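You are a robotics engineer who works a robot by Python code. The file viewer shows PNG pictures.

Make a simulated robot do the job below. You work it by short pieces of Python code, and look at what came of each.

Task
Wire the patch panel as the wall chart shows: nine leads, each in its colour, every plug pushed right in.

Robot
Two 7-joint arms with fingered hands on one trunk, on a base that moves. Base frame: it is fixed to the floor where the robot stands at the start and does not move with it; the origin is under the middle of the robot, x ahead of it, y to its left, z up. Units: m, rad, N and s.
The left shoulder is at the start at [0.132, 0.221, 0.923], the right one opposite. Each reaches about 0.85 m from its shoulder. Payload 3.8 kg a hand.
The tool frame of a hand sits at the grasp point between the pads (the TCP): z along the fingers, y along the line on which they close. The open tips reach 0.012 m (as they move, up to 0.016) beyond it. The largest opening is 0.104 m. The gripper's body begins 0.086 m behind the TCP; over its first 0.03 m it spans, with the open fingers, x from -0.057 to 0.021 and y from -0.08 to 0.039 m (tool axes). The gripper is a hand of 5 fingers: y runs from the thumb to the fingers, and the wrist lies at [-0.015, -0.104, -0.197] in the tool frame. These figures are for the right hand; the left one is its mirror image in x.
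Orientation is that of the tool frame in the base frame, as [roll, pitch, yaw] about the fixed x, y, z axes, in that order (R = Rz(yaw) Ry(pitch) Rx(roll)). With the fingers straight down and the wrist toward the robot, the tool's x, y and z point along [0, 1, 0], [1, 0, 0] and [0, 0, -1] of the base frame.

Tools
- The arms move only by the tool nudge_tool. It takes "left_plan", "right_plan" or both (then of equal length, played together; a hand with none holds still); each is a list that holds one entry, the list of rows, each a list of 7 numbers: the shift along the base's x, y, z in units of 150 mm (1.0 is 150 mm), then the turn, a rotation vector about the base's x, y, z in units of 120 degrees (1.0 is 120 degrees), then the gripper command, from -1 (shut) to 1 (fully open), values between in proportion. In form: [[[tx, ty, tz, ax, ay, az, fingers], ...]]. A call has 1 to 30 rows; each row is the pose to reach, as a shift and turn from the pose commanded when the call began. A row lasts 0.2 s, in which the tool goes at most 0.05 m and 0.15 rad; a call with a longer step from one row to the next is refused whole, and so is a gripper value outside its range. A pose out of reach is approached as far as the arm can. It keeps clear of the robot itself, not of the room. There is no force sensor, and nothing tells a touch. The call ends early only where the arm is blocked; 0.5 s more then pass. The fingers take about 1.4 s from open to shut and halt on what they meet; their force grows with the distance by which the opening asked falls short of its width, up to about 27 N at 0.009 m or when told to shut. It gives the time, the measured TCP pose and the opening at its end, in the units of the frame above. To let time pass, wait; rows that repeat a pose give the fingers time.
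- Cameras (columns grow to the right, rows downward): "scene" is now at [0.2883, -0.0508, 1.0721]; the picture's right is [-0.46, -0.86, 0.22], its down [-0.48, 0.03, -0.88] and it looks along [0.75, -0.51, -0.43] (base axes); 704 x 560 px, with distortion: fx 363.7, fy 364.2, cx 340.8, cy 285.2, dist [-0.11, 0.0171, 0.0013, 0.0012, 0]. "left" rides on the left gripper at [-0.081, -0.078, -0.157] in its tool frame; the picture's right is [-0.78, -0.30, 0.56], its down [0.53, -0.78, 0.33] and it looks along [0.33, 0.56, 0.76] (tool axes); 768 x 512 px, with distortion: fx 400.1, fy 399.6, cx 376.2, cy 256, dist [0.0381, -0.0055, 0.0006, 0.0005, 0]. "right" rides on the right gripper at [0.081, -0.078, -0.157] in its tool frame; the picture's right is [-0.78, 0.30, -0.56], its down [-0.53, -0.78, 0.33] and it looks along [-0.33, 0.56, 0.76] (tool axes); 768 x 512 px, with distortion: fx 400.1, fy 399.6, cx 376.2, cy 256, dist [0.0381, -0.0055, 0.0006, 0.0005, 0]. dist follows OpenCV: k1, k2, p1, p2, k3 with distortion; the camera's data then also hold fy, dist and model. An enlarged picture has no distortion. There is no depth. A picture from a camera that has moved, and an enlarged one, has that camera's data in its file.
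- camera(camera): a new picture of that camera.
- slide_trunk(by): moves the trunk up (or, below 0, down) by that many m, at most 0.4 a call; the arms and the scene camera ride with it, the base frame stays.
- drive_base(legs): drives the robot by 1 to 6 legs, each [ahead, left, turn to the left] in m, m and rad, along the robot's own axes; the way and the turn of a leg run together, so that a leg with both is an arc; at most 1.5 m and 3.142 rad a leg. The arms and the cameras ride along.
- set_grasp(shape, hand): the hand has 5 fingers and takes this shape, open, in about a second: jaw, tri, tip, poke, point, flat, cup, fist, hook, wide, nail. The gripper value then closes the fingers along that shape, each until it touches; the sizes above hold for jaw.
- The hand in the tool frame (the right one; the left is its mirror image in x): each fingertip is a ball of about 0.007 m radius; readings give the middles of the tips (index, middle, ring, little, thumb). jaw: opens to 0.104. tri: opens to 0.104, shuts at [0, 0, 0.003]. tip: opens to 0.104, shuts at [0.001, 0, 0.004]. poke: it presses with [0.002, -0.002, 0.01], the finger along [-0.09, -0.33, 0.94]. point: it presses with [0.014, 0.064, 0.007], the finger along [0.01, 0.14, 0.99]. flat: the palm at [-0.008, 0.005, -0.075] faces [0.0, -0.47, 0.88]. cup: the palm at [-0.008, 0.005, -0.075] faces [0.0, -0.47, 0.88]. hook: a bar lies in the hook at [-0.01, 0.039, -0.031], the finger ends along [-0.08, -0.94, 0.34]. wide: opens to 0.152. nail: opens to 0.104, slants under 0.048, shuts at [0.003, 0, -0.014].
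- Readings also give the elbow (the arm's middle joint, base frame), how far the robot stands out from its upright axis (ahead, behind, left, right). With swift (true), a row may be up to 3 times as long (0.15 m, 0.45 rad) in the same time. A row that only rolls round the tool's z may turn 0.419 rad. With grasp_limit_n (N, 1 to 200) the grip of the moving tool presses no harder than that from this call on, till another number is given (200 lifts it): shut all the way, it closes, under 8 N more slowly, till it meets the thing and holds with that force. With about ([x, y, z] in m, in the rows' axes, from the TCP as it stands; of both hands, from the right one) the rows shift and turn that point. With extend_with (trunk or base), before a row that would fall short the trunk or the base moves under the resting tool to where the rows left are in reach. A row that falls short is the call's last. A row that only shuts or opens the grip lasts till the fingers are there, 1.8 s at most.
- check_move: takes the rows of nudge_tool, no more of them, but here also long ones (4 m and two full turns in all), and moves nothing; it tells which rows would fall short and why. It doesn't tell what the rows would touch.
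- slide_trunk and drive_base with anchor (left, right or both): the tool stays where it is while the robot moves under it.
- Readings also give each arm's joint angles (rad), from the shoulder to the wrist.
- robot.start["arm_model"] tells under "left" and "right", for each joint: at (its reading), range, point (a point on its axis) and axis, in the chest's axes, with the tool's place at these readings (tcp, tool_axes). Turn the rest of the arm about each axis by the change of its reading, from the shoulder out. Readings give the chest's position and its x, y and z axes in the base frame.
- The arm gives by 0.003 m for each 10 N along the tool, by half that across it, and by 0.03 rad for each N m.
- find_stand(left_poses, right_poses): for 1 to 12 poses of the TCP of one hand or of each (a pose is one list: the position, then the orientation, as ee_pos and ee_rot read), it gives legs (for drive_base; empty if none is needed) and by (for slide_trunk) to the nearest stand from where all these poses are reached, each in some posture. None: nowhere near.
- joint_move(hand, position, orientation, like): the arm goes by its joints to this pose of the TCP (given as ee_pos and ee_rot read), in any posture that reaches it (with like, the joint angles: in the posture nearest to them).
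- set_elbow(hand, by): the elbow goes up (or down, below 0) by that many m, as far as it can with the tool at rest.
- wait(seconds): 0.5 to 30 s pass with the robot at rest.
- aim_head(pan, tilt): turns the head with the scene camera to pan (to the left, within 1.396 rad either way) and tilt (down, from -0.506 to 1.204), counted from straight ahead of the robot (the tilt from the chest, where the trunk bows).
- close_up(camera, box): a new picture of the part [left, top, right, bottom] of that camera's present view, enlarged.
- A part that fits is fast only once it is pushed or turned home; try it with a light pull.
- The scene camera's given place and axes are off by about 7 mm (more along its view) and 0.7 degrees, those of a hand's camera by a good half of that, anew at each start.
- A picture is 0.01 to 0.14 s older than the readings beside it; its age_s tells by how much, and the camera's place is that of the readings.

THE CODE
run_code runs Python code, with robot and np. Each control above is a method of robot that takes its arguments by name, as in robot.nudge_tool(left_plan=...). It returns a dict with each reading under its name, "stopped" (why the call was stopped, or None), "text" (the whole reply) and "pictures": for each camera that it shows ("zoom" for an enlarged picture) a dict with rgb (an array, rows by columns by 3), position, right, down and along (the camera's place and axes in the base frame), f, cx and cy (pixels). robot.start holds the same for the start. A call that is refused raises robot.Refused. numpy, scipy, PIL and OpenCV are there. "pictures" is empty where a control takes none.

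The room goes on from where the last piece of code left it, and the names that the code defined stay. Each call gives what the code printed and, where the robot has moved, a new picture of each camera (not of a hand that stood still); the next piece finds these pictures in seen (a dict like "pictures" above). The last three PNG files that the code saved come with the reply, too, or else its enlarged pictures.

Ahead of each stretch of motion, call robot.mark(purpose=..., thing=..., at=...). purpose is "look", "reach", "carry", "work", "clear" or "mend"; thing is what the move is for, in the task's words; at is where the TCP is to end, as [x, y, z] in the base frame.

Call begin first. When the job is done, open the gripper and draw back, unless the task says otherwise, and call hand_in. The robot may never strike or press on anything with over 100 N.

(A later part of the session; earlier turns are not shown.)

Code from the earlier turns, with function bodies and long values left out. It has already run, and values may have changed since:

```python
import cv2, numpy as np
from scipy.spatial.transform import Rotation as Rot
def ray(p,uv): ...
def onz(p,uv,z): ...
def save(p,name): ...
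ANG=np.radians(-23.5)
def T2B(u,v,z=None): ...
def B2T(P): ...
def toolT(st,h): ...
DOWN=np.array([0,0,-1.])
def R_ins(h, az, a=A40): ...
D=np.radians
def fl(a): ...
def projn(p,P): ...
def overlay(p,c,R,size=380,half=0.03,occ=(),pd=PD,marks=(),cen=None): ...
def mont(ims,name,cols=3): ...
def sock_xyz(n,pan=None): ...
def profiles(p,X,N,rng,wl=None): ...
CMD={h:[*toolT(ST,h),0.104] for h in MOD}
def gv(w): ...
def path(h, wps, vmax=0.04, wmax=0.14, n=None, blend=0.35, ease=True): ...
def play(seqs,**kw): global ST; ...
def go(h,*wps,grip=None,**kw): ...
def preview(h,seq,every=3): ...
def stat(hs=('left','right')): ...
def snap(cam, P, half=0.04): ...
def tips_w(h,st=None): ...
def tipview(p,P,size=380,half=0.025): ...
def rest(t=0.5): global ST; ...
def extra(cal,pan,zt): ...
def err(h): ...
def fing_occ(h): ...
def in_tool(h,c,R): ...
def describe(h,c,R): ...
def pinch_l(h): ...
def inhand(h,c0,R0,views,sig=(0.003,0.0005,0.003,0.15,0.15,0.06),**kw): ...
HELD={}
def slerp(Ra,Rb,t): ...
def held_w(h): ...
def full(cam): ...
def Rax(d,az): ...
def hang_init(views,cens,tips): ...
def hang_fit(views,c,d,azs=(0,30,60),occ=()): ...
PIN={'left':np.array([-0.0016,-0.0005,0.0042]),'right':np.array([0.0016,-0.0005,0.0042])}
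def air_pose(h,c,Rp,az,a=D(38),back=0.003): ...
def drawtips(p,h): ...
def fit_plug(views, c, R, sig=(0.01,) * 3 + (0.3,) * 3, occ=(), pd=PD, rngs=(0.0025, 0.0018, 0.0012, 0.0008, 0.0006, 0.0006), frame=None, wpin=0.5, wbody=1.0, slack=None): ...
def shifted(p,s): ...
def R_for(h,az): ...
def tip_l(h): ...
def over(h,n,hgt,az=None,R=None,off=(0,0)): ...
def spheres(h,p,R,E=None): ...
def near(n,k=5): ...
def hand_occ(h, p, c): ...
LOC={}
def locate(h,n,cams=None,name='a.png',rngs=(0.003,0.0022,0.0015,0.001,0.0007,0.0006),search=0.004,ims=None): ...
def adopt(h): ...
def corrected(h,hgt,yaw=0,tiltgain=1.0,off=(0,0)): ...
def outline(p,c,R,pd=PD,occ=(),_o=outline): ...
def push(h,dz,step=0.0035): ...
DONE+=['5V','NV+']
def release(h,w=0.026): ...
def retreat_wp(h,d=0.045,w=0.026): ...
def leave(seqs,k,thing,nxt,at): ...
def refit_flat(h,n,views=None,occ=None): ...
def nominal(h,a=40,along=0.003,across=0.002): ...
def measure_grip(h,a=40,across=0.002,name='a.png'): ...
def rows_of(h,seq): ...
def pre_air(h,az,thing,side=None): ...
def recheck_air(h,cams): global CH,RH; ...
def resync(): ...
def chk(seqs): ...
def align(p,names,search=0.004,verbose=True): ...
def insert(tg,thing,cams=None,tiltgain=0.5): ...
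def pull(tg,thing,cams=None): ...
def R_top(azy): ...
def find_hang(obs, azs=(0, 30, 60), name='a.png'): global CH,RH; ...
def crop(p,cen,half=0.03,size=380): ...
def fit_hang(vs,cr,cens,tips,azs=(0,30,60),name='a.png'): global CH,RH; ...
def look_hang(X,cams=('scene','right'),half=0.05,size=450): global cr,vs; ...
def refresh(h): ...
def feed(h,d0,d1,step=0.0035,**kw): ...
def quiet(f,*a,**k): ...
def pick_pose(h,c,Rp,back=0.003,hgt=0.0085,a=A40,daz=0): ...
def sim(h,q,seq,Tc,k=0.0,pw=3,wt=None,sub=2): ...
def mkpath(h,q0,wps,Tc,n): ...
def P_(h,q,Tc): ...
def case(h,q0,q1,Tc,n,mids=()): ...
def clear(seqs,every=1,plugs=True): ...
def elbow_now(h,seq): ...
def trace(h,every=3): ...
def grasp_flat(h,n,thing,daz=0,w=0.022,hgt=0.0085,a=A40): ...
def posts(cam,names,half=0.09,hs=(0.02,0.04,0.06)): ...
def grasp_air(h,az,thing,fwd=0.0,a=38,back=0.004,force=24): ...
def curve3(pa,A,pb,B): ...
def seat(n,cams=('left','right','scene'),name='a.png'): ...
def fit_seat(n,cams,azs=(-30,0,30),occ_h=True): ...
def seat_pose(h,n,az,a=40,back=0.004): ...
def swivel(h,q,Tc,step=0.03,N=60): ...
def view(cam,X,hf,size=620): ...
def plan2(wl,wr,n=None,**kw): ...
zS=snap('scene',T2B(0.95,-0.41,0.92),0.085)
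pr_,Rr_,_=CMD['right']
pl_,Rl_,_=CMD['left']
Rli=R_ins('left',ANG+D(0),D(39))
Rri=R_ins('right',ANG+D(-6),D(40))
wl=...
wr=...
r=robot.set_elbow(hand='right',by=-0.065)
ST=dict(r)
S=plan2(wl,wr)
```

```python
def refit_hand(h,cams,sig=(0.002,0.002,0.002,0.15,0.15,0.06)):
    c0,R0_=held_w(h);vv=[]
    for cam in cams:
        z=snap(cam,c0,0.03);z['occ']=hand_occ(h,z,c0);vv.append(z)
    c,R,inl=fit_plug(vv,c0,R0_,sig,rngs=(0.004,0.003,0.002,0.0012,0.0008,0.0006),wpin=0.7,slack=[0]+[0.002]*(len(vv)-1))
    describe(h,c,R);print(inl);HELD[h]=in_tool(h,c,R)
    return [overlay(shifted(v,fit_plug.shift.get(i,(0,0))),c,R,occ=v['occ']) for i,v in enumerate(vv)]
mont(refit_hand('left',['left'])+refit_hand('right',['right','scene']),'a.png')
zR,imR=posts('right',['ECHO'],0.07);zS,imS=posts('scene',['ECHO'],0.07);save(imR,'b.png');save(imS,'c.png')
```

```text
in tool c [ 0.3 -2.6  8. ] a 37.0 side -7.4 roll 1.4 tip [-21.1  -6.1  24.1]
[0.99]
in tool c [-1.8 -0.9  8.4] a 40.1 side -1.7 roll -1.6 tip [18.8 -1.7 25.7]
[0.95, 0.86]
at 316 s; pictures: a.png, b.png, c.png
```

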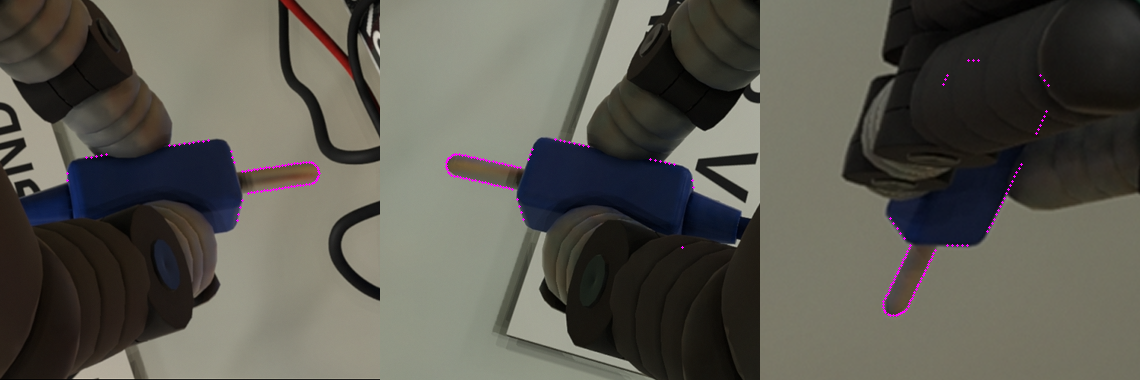

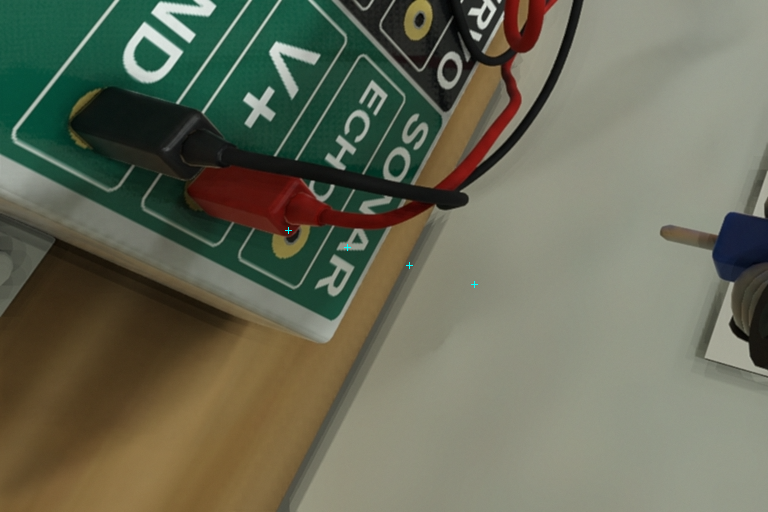

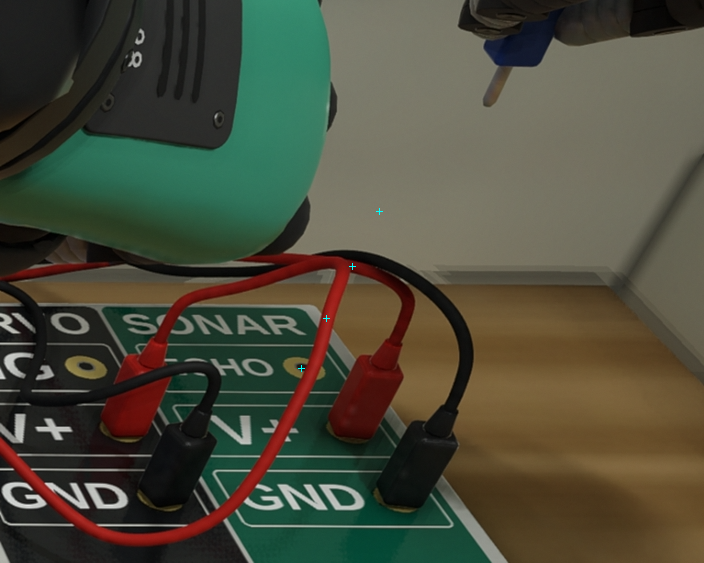

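```python
print('black');_=curve3(zR,[(225,155),(300,172),(380,190),(440,198),(462,200),(480,170),(520,128),(560,70)],zS,[(445,412),(462,380),(466,350),(455,310),(420,275),(370,255),(320,256),(270,268),(200,273),(140,268)])
print('red');_=curve3(zR,[(325,215),(380,222),(430,205),(470,165),(505,112)],zS,[(393,340),(407,300),(390,278),(350,264),(300,258),(250,256),(100,262)])
print(B2T(sock_xyz('ECHO')))
```

```text
black
[ 0.908 -0.462  0.034] 0.1
[ 0.91  -0.461  0.051] 0.1
[ 0.922 -0.457  0.061] 0.1
[ 0.942 -0.45   0.062] 0.0
[ 0.952 -0.447  0.06 ] 0.6
[ 0.943 -0.441  0.066] 1.0
[ 0.932 -0.432  0.075] 2.9
[ 0.918 -0.421  0.085] 4.0
red
[ 0.943 -0.461  0.035] 0.1
[ 0.943 -0.459  0.049] 0.0
[ 0.951 -0.45   0.054] 0.0
[ 0.962 -0.434  0.052] 0.0
[ 0.963 -0.417  0.053] 0.6
[ 0.9767 -0.461   0.8849]
at 316 s; pictures: none, as the robot has not moved
```

```python
wl=[over('left','H',0.05,0,off=(-0.004,0.008)),over('left','H',0.006,0)+(0.015,)]
wr=[over('right','ECHO',0.075,-5,off=(0.008,-0.002))+(0.02,),over('right','ECHO',0.03,-5,off=(0.005,-0.001))+(0.015,),over('right','ECHO',0.006,-5)+(0.012,)]
S=plan2(wl,wr);trace('right');trace('left')
if plan2.ok:
    robot.mark(purpose='carry',thing='blue lead: H and SONAR ECHO',at=fl(wr[-1][0]));play(S);rest();stat()
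    quiet(locate,'left','H',name='a.png');quiet(locate,'right','ECHO',name='b.png')
```

```text
clear: [('r:side', 0.022, 4, 'wrist'), ('r:p:NV+', 0.011, 9, 'th1')]
rows 10 span [0.2, 0.2, 0.2, 0.19, 0.19] ok True
right [(47, [0.49, -0.53, 1.03]), (43, [0.51, -0.5, 1.03]), (44, [0.51, -0.5, 1.01]), (45, [0.5, -0.5, 1.0])] [ 0.95  0.78 -0.33  1.11  1.59 -1.09 -2.  ]
left [(103, [0.62, 0.15, 1.18]), (96, [0.62, 0.14, 1.13]), (93, [0.62, 0.13, 1.11]), (91, [0.62, 0.13, 1.09])] [ 1.61  0.05 -1.7   1.38  0.43 -0.58  0.16]
left tcp [ 0.8639 -0.3049  0.9238] err [-1.1  0.6  1. ] [-0.  4.  1.] gap 0.004 tips [-0.0033, 0.0084, 0.0049] [-0.0026, -0.0142, 0.0031] q [ 1.65  0.04 -1.75  1.39  0.43 -0.57  0.23] E [0.619 0.125 1.102]
right tcp [ 0.9679 -0.4592  0.9219] err [-1.1  0.8 -0. ] [-1.  7. -6.] gap 0.0066 tips [0.0013, 0.0089, 0.0041] [0.0004, -0.0129, 0.0031] q [ 0.94  0.78 -0.32  1.12  1.58 -1.09 -1.98] E [ 0.498 -0.499  0.998]
left H tip-socket mm [-1.29 -0.5   4.14] tilt deg [-1.8 -1.5] inl [0.86] moved [ 0.8  0.1 -2.9] slack [[0.0, 0.0]]
right ECHO tip-socket mm [-2.59  1.69  5.21] tilt deg [-2.9 -1.1] inl [0.56, 0.74, 0.43] moved [ 0.1  2.  -0.8] slack [[-1.3, -1.3], [-0.3, 3.8], [1.7, 0.5]]
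at 320 s; pictures: scene, right, left, a.png, b.png
```

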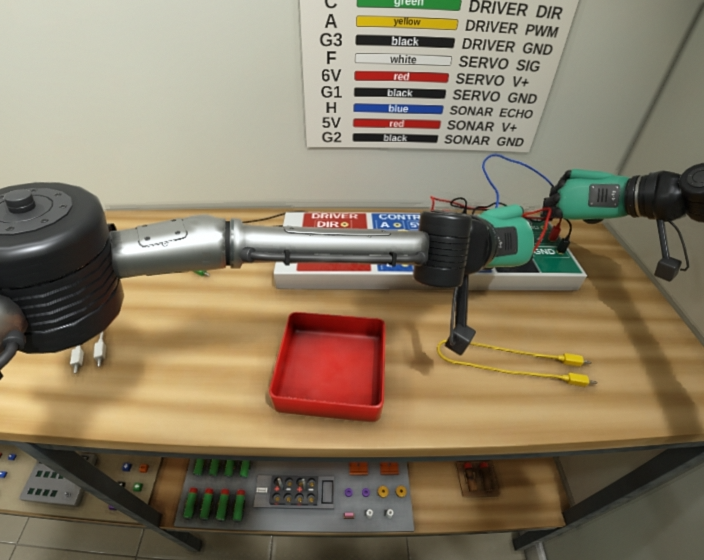

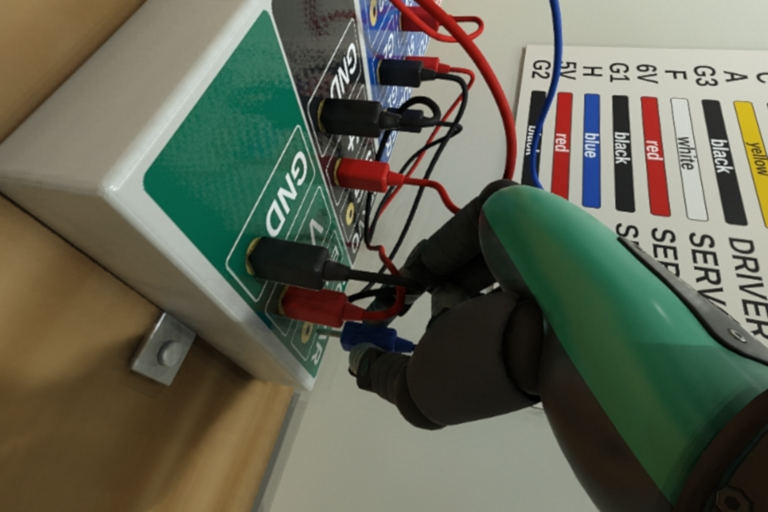

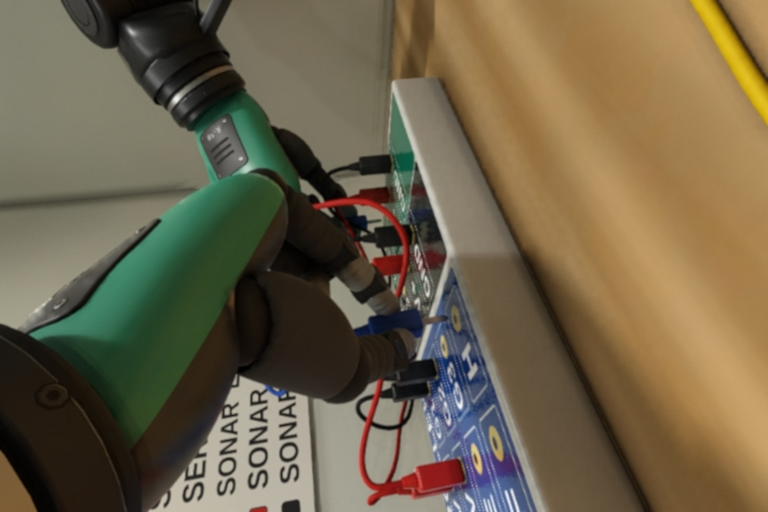

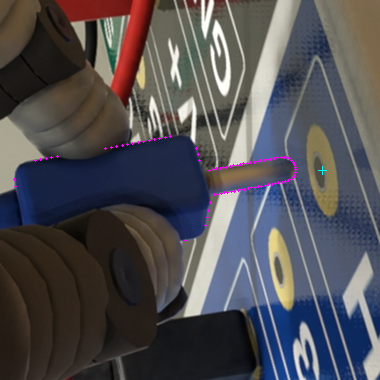

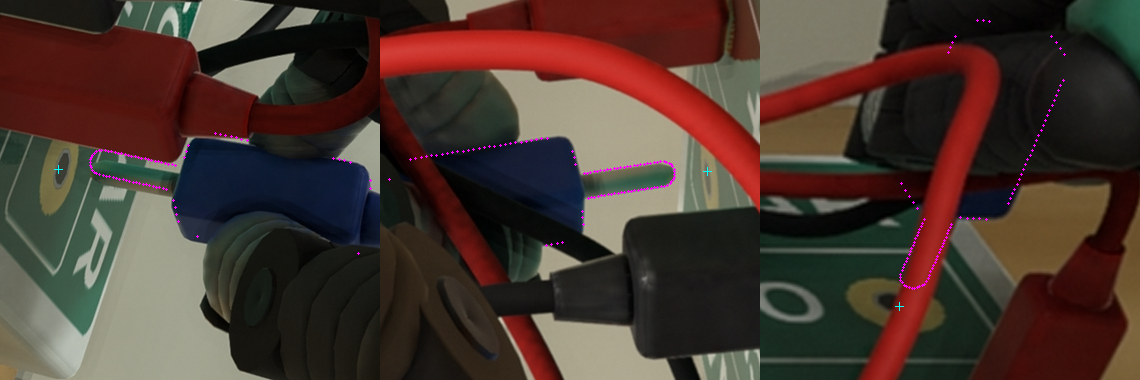

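```python
locate('right','ECHO',cams=('right','left'),name='b.png')
locate('left','H',cams=('left',),name='a.png')
save(snap('left',sock_xyz('H'),0.02),'c.png')
```

```text
right [('ECHO', [-0.5, -0.1], 0.53)]
  left [('ECHO', [-1.2, -0.9], 0.26)]
right ECHO tip-socket mm [-1.99  2.01  5.07] tilt deg [-2.5 -0.9] inl [0.56, 0.8] moved [ 0.5  2.2 -0.9] slack [[-1.4, -0.5], [-1.2, 0.3]]
in tool c [-1.3  1.3  9.2] a 38.0 side -2.6 roll -1.6 tip [20.   0.1 25.8]
  left [('H', [-1.0, 0.4], 0.77), ('G3', [-1.0, 0.3], 0.77)]
left H tip-socket mm [-1.27 -0.51  4.13] tilt deg [-1.8 -1.5] inl [0.86] moved [ 0.9  0.1 -2.9] slack [[0.0, 0.0]]
in tool c [-1.5 -3.1 10.4] a 35.4 side -6.0 roll 1.6 tip [-23.4  -5.9  25.9]
at 320 s; pictures: b.png, a.png, c.png
```

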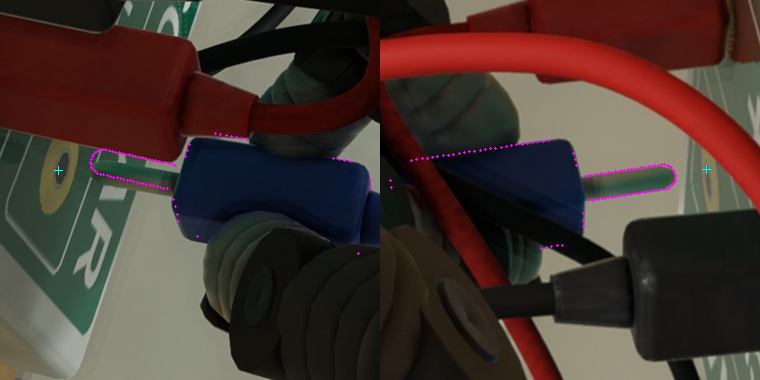

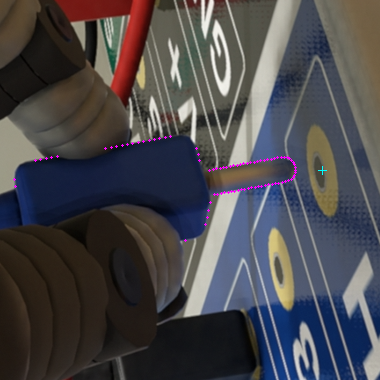

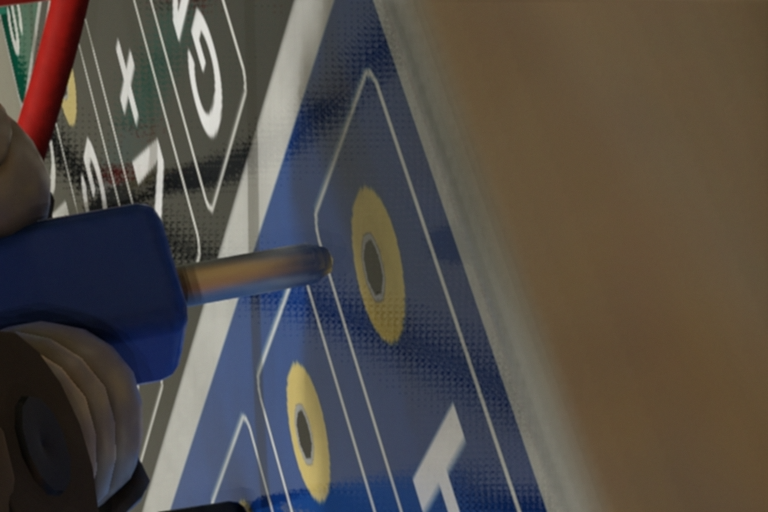

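```python
hand_occ0=hand_occ
def hand_occ(h,p,c):
    out=hand_occ0(h,p,c)
    for n in DONE:
        X=sock_xyz(n)
        if np.linalg.norm(X-p['position'])<np.linalg.norm(c-p['position'])-0.01: out+=[(X+[0,0,0.004],X+[0,0,0.022],0.0088),(X+[0,0,0.02],X+[0,0,0.045],0.004)]
    return out
locate('right','ECHO',cams=('right','left'),name='b.png')
```

```text
right [('ECHO', [-0.5, -0.1], 0.53)]
  left [('ECHO', [-1.2, -1.0], 0.26)]
right ECHO tip-socket mm [-0.72  0.93  5.  ] tilt deg [-0.6 -2.6] inl [0.98, 0.81] moved [ 0.9  1.9 -1. ] slack [[-1.0, -0.2], [-0.8, 0.4]]
in tool c [-1.5  1.1  9.6] a 40.0 side -4.1 roll -1.7 tip [19.1 -0.9 26.9]
at 320 s; pictures: b.png
```

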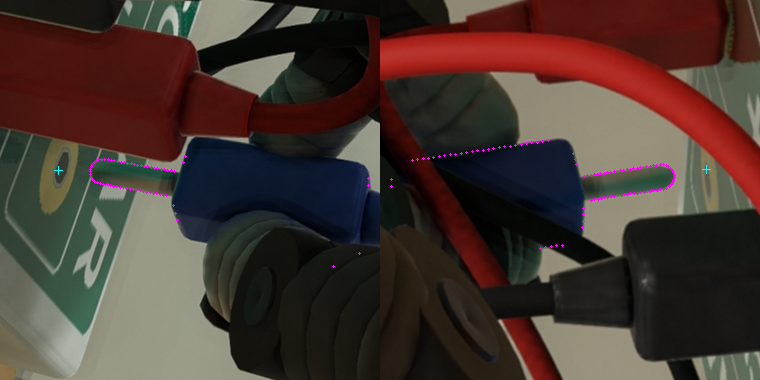

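```python
TG={'left':'H','right':'ECHO'};CM={'left':('left',),'right':('right','left')}
if quiet(insert,TG,'blue lead: H and SONAR ECHO',cams=CM): pull(TG,'blue lead: H and SONAR ECHO')
```

```text
left H tip-socket mm [ 0.45  0.63 -0.49] tilt deg [1.8 2.7] inl [0.51] moved [-0.4 -0.7  0.8] slack [[-0.0, -0.1]]
right ECHO tip-socket mm [-1.73  2.26 -4.17] tilt deg [-2.4 -0. ] inl [0.64] moved [-0.9  0.5 -0.3] slack [[0.0, -0.0]]
left tcp [ 0.8641 -0.305   0.9182] err [-1.7  0.6  5.1] [-7. -1.  1.] gap 0.0042 tips [-0.0007, 0.0083, 0.0044] [-0.0029, -0.0127, 0.0032] q [ 1.63  0.04 -1.74  1.38  0.38 -0.57  0.23] E [0.619 0.122 1.098]
right tcp [ 0.9685 -0.4597  0.9129] err [-0.5  1.8  1.5] [ 1.  1. -5.] gap 0.0067 tips [0.0013, 0.0089, 0.0041] [-0.0002, -0.0116, 0.0032] q [ 0.92  0.76 -0.3   1.1   1.6  -1.08 -2.02] E [ 0.498 -0.496  0.994]
NOT ENTERED
at 321 s; pictures: scene, right, left, a.png
```

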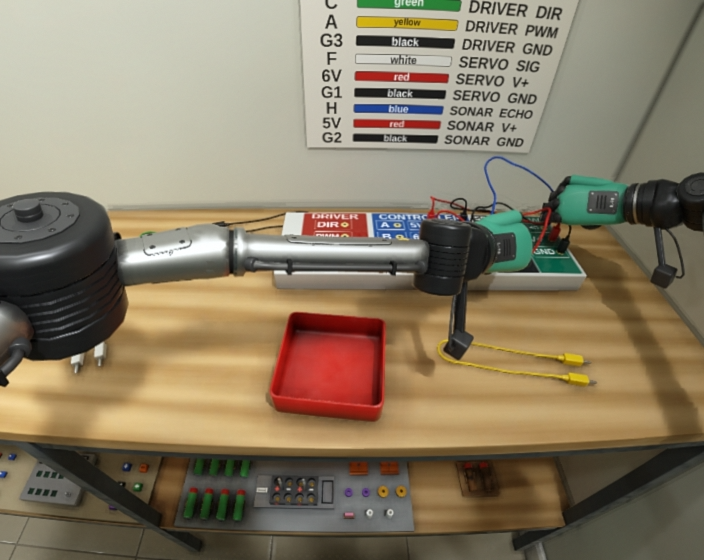

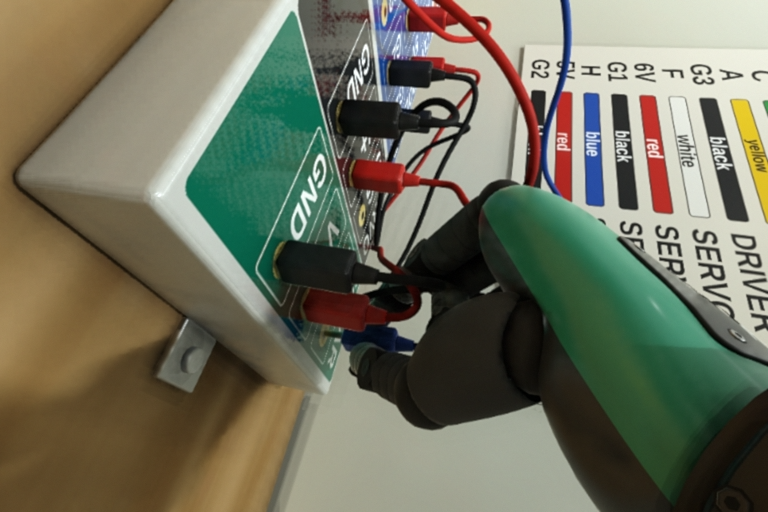

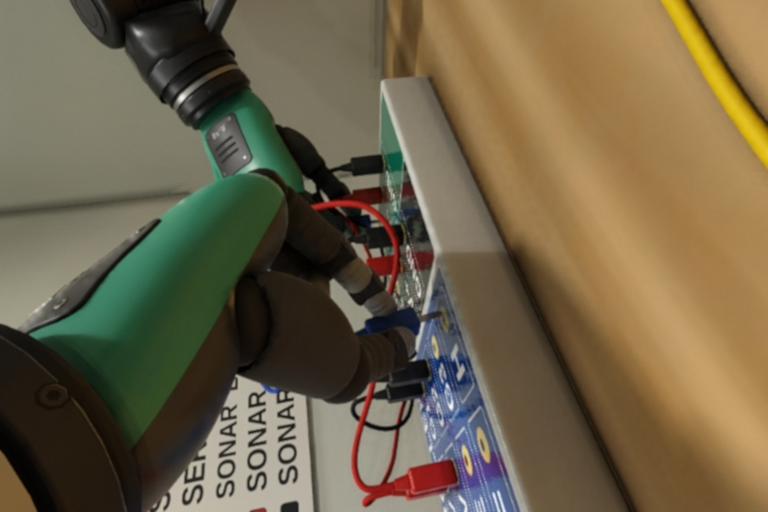

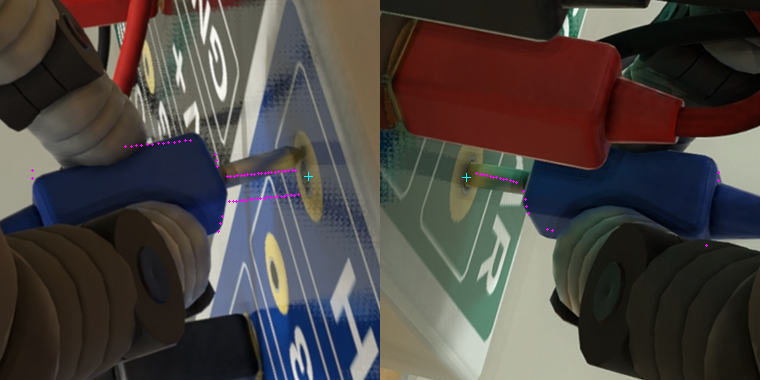

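```python
z=snap('left',sock_xyz('H')+[0,0,0.012],0.025);q=align(z,near('H'),0.004);q['occ']=hand_occ('left',q,held_w('left')[0])
cq=crop(q,sock_xyz('H'),0.01,600);save(cq,'a.png');print(projn(cq,sock_xyz('H')),projn(cq,sock_xyz('H')+[0,0,0.0005]))
cq2=crop(q,sock_xyz('H')+[0,0,0.018],0.028,600);save(cq2,'b.png');print(B2T(q['position']))
```

```text
left [('H', [-0.7, -1.1], 0.62), ('G3', [-0.6, -1.2], 0.78)]
[[300. 300.]] [[285.519  302.3011]]
[ 0.6919 -0.2202  0.9367]
at 321 s; pictures: a.png, b.png
```

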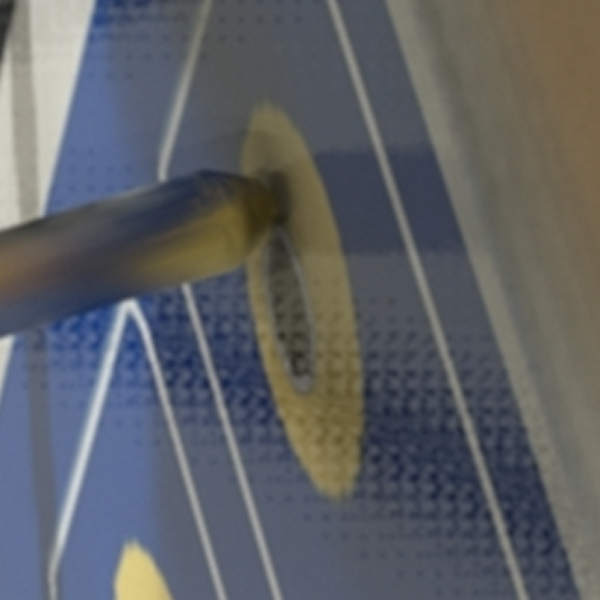

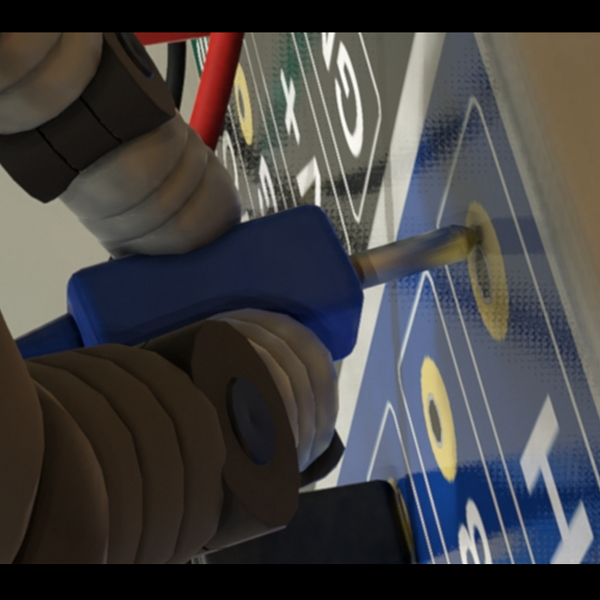

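```python
X=sock_xyz('H')
for px,zz_ in (((283,200),0.0),((283,200),0.0003),((278,201),0.0003)):
    t=onz(cq,px,X[2]+zz_);print(np.round(B2T(t-X)*1000,1))
t=onz(cq,(281,200),X[2]+0.0002)
o,v=ray(cq2,(217,308));c_prev=held_w('left')[0];c=o+v*((c_prev-o)@v)/(v@v);d=t-c;print(np.linalg.norm(d));d/=np.linalg.norm(d)
Rp=held_w('left')[1];Q=Rot.from_rotvec(np.cross(Rp[:,2],d)).as_matrix()
c2,R2,inl=fit_plug([q],t-0.027*d,Q@Rp,(0.001,0.001,0.0004,0.08,0.08,0.1),rngs=(0.0015,0.001,0.0008,0.0006),wpin=0.7)
print(inl,np.round(B2T(c2+0.027*R2[:,2]-X)*1000,1),np.degrees(B2T(R2[:,2])[:2]));describe('left',c2,R2)
mont([overlay(q,c2,R2,600,0.03,occ=q['occ'],marks=[X])],'a.png')
```

```text
[-1.6 -2.9  0. ]
[-2.6 -2.4  0.3]
[-2.  -2.7  0.3]
0.025808426399278116
[0.86] [-1.2 -3.1 -0.3] [-1.979  -6.9208]
in tool c [-1.  -3.   9.7] a 34.0 side -0.0 roll 1.2 tip [-23.4  -3.   24.8]
at 321 s; pictures: a.png
```

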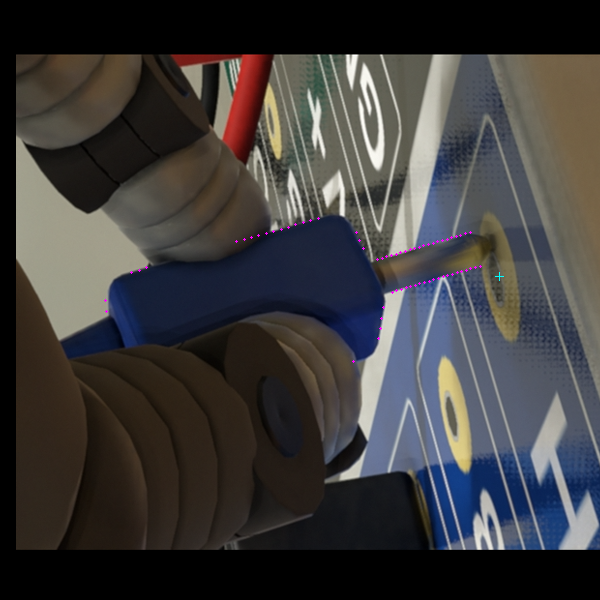

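```python
HELD['left']=in_tool('left',c2,R2);LOC['left']=('H',c2,R2,[q])
p,R,g=CMD['left'];tipc=p+R@tip_l('left');Q=Rot.from_rotvec(np.cross(R2[:,2],DOWN)*0.6).as_matrix()
tipn=tipc+T2B(0.0,0.003,0.0075);w=(tipn+Q@(p-tipc),Q@R,0.0)
s=[(p+[0,0,0.004],R,0.0)]+[(0.5*(p+[0,0,0.0075])+0.5*w[0],slerp(R,w[1],0.5),0.0),w]
robot.mark(purpose='work',thing='blue lead: H',at=fl(w[0]));play({'left':s});rest();stat(['left']);locate('left','H',cams=('left',))
```

```text
left tcp [ 0.8641 -0.3022  0.9204] err [-0.2  2.4 -0. ] [1. 9. 2.] gap 0.0065 tips [-0.0007, 0.0083, 0.0044] [-0.0029, -0.0127, 0.0032] q [ 1.69  0.   -1.78  1.37  0.49 -0.61  0.16] E [0.62  0.111 1.113]
  left [('H', [-1.2, -0.8], 0.76), ('G3', [-1.2, -0.7], 0.79)]
left H tip-socket mm [ 0.37 -0.09  1.85] tilt deg [ 3.  -3.6] inl [0.7] moved [-0.8 -1.8 -0.2] slack [[-0.0, -0.0]]
in tool c [-1.6 -1.2  9.2] a 38.5 side 1.0 roll 1.6 tip [-22.8  -0.7  26. ]
at 322 s; pictures: scene, left, a.png
```

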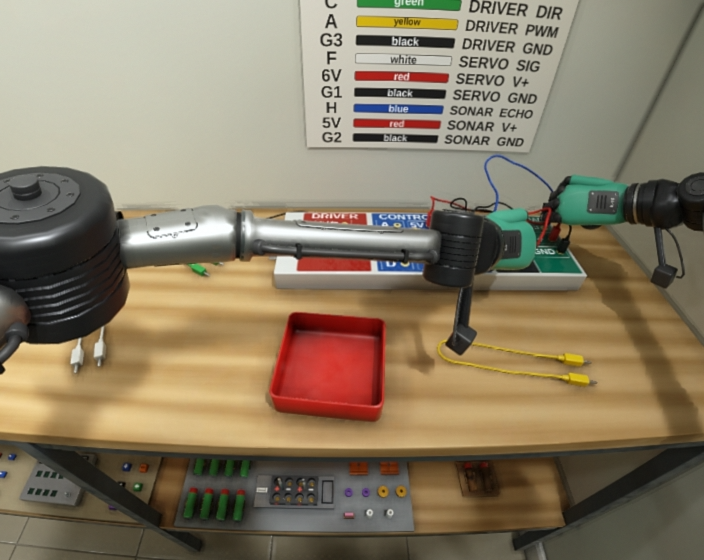

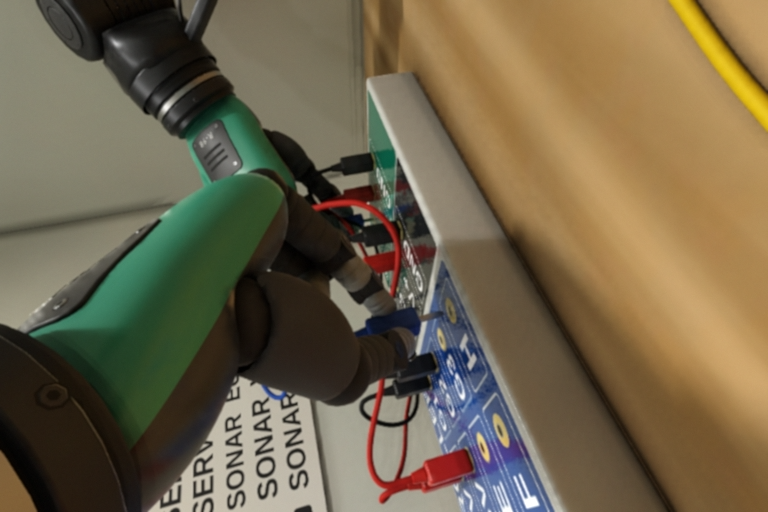

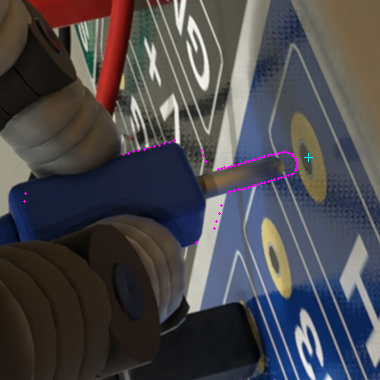

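```python
c_,R_=held_w('left');HELD['left']=in_tool('left',c_+T2B(-0.0005,-0.0018,0.0018),R_)
locate('left','H',cams=('left',),rngs=(0.0015,0.001,0.0007,0.0006))
```

```text
left [('H', [-1.2, -0.7], 0.76), ('G3', [-1.2, -0.7], 0.79)]
left H tip-socket mm [-0.34  0.29  4.01] tilt deg [ 0.4 -2.5] inl [0.9] moved [ 0.3 -0.2  0.3] slack [[-0.0, 0.0]]
in tool c [ 0.5 -0.9  8.4] a 35.8 side -0.1 roll 2.0 tip [-21.4  -1.   24.2]
at 322 s; pictures: a.png
```

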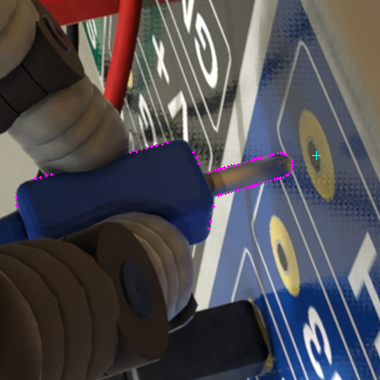

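```python
adopt('left');robot.mark(purpose='work',thing='blue lead: H and SONAR ECHO',at=fl(corrected('left',-0.014)[0]))
play({'left':feed('left',0.0015,-0.0055,tiltgain=0.2)});stat()
locate('left','H',cams=('left',))
```

```text
left tcp [ 0.863  -0.3055  0.913 ] err [-2.6  0.5  2.1] [-0.  5.  1.] gap 0.0067 tips [-0.0007, 0.0083, 0.0044] [-0.0024, -0.013, 0.0035] q [ 1.68 -0.   -1.79  1.35  0.48 -0.6   0.16] E [0.618 0.111 1.11 ]
right tcp [ 0.9687 -0.46    0.9124] err [-0.5  1.5  1. ] [ 1.  1. -4.] gap 0.0042 tips [0.0013, 0.0089, 0.0041] [-0.0008, -0.0106, 0.0031] q [ 0.92  0.76 -0.3   1.1   1.6  -1.08 -2.02] E [ 0.498 -0.496  0.994]
  left [('H', [-1.4, 0.1], 0.73), ('G3', [-1.4, -0.0], 0.74)]
left H tip-socket mm [-0.13  0.24 -3.48] tilt deg [ 0.6 -0.4] inl [0.89] moved [ 1.1  2.2 -0.1] slack [[0.0, 0.0]]
in tool c [ 1.1 -3.2  9.3] a 35.9 side -1.7 roll 2.3 tip [-20.7  -4.   25.1]
at 324 s; pictures: scene, left, a.png
```

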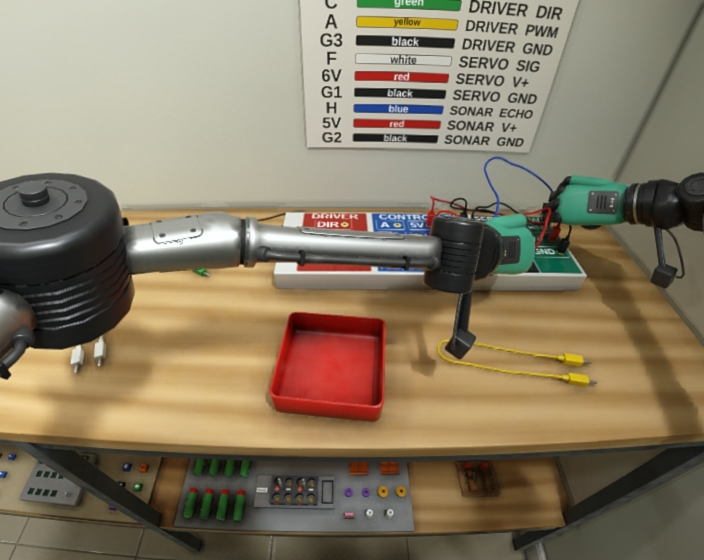

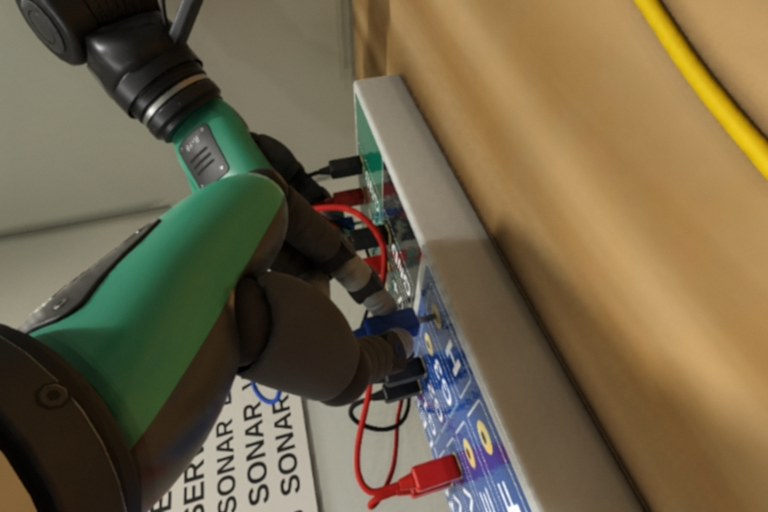

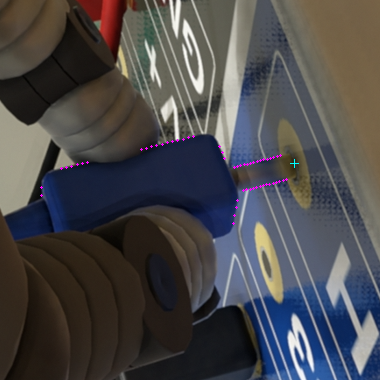

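```python
def home(tg,thing,shift={}):
    robot.mark(purpose='work',thing=thing,at=fl(toolT(ST,next(iter(tg)))[0]+DOWN*0.0105))
    S={h:push(h,0.0215,0.0036) for h in tg}
    for h,d in shift.items(): S[h]=[(p+d*min(1,(i+1)/3),R,g) for i,(p,R,g) in enumerate(S[h])]
    play(S);rest();stat(list(tg));ims=[]
    for h,n in tg.items():
        z=snap(h,sock_xyz(n)+[0,0,0.008],0.02);ims.append(overlay(z,None,None,420,0.02,cen=sock_xyz(n)+[0,0,0.008]))
    mont(ims,'b.png')
adopt('left');home(TG,'blue lead: H and SONAR ECHO',{'left':T2B(-0.001,0,0)})
```

```text
left tcp [ 0.861  -0.3049  0.9021] err [-3.3  1.5 12.7] [-13.  -6.  -3.] gap 0.004 tips [-0.0007, 0.0083, 0.0044] [0.0061, -0.0115, 0.002] q [ 1.63 -0.01 -1.78  1.34  0.4  -0.6   0.18] E [0.616 0.111 1.095]
right tcp [ 0.9659 -0.4598  0.9035] err [-2.9  2.8 13.6] [ -3. -14.  -8.] gap 0.0039 tips [0.0011, 0.0089, 0.0045] [-0.0058, -0.0106, 0.0013] q [ 0.9   0.75 -0.29  1.08  1.61 -1.06 -2.06] E [ 0.496 -0.495  0.988]
at 326 s; pictures: scene, right, left, b.png
```

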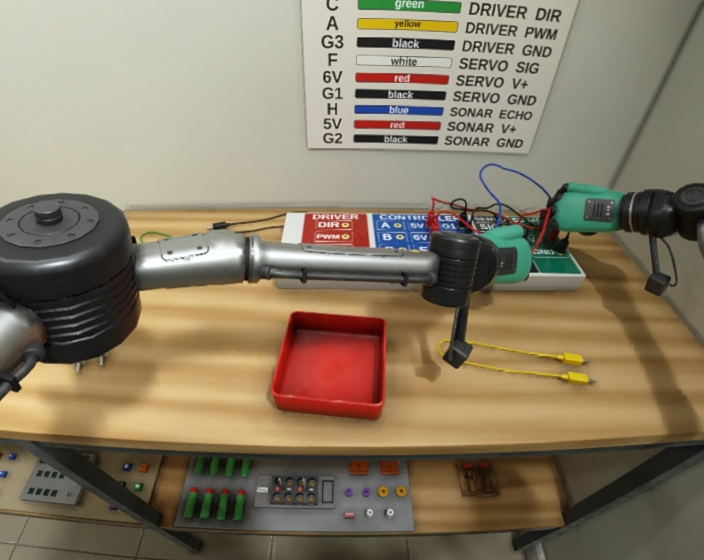

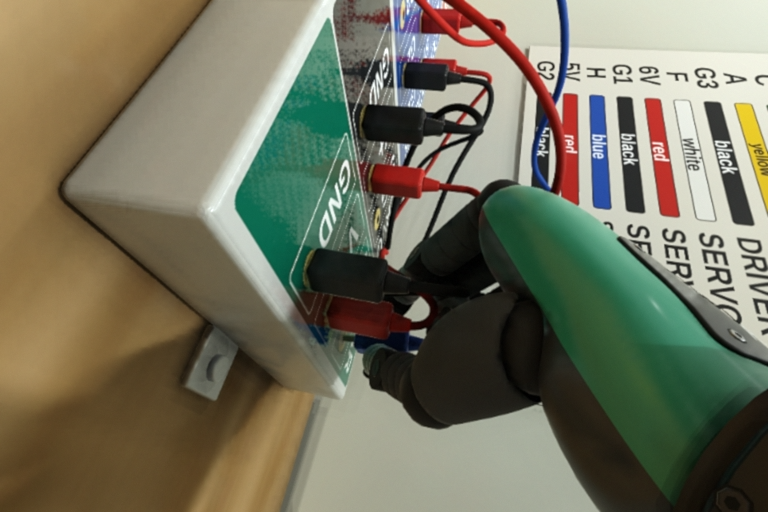

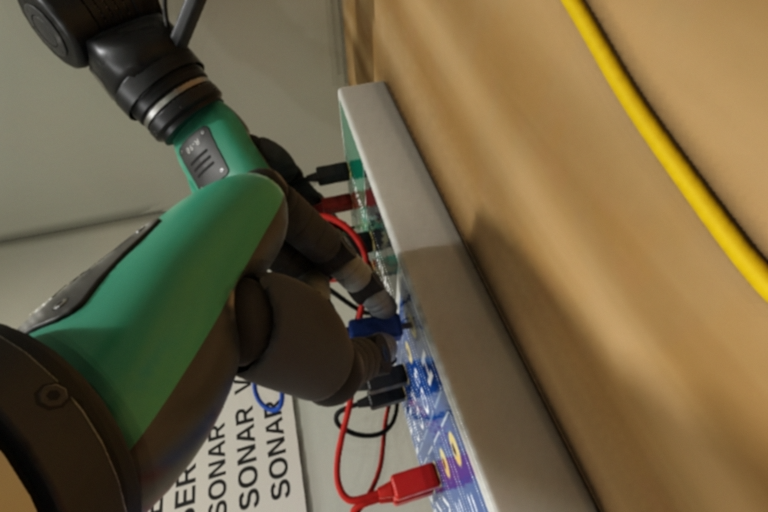

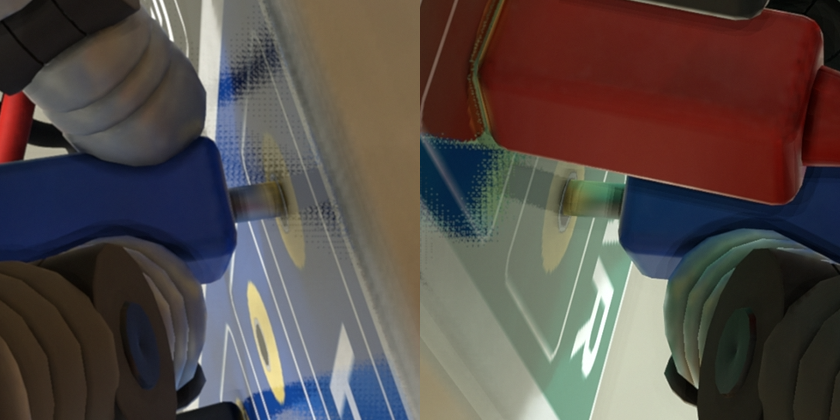

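```python
def more(tg,dz,**kw):
    play({h:push(h,dz,0.0025) for h in tg},**kw);rest();stat(list(tg));ims=[]
    for h,n in tg.items():
        z=snap(h,sock_xyz(n)+[0,0,0.008],0.02);ims.append(overlay(z,None,None,420,0.02,cen=sock_xyz(n)+[0,0,0.008]))
    mont(ims,'b.png')
more(TG,0.004)
```

```text
left tcp [ 0.8609 -0.3054  0.8984] err [-3.6  1.1 13. ] [-12.  -6.  -4.] gap 0.0034 tips [-0.0007, 0.0083, 0.0044] [0.0084, -0.0107, 0.0017] q [ 1.62 -0.01 -1.78  1.33  0.39 -0.6   0.18] E [0.618 0.107 1.094]
right tcp [ 0.9664 -0.4596  0.9022] err [-2.4  2.8 16.3] [ -3. -18. -10.] gap 0.0039 tips [0.0011, 0.0089, 0.0045] [-0.0079, -0.0098, 0.0018] q [ 0.89  0.75 -0.29  1.08  1.61 -1.06 -2.06] E [ 0.496 -0.492  0.988]
at 327 s; pictures: scene, b.png
```

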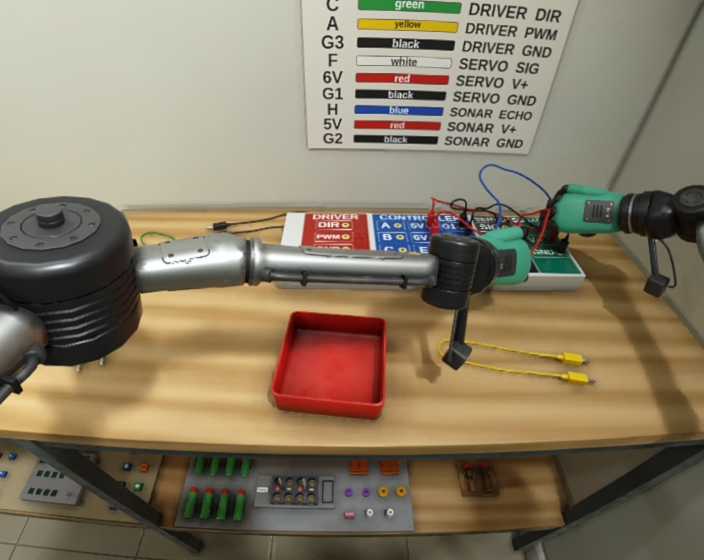

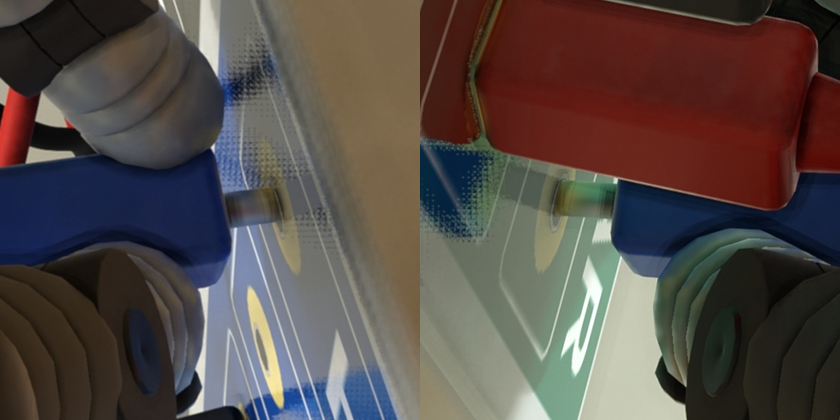

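```python
def seat_pose(h,n,az,a=40,back=0.004,up=0.0):
    R=R_ins(h,ANG+D(az),D(a));return sock_xyz(n)+[0,0,0.0133+up+back]-R@PIN[h],R
Pl,Rl=seat_pose('left','H',0,a=38,back=0.005,up=0.0053);Pr,Rr=seat_pose('right','ECHO',-5,a=40,back=0.005,up=0.0053)
print(B2T(Pl),B2T(Pr),B2T(CMD['left'][0]),B2T(CMD['right'][0]))
robot.mark(purpose='mend',thing='blue lead: take the half-seated plugs higher',at=fl(Pr))
S={'left':push('left',-0.013,0.005),'right':push('right',-0.015,0.005)}
for h in S: S[h]=S[h]+[(S[h][-1][0],S[h][-1][1],0.021)]
play(S)
S={'left':path('left',[(Pl,Rl,0.021)],n=3),'right':path('right',[(Pr,Rr,0.021)],n=3)}
if clear(S): play(S)
rest();stat()
ims=[]
for h,n in TG.items():
    z=snap(h,sock_xyz(n)+[0,0,0.015],0.028);ims.append(overlay(z,None,None,520,0.028,cen=sock_xyz(n)+[0,0,0.015]))
mont(ims,'b.png')
```

```text
[ 0.87   -0.3033  0.9121] [ 0.9748 -0.4603  0.9109] [ 0.8646 -0.3049  0.8854] [ 0.9698 -0.4612  0.8859]
clear: [('l:panel', 0.017, 0, 'th1'), ('r:panel', 0.02, 0, 'th1'), ('r:side', 0.021, 0, 'wrist'), ('r:p:NV+', 0.009, 1, 'th1'), ('r:p:SGND', 0.024, 0, 'idx2'), ('r:p:NGND', 0.016, 0, 'th2'), ('r:p:SV+', 0.015, 0, 'idx2')]
left tcp [ 0.869  -0.3033  0.9132] err [-0.9  0.3  1.1] [-2.  4. -2.] gap 0.0232 tips [-0.0005, 0.0167, 0.0049] [0.0, -0.0181, 0.0034] q [ 1.71 -0.03 -1.8   1.3   0.63 -0.6   0.06] E [0.616 0.105 1.119]
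right tcp [ 0.974  -0.4598  0.9094] err [-0.5  0.7 -1.5] [-1.  1. -4.] gap 0.0218 tips [-0.0004, 0.0168, 0.0042] [-0.0001, -0.0178, 0.0031] q [ 0.95  0.76 -0.33  1.09  1.55 -1.08 -2.01] E [ 0.504 -0.494  0.998]
at 332 s; pictures: scene, right, left, b.png
```

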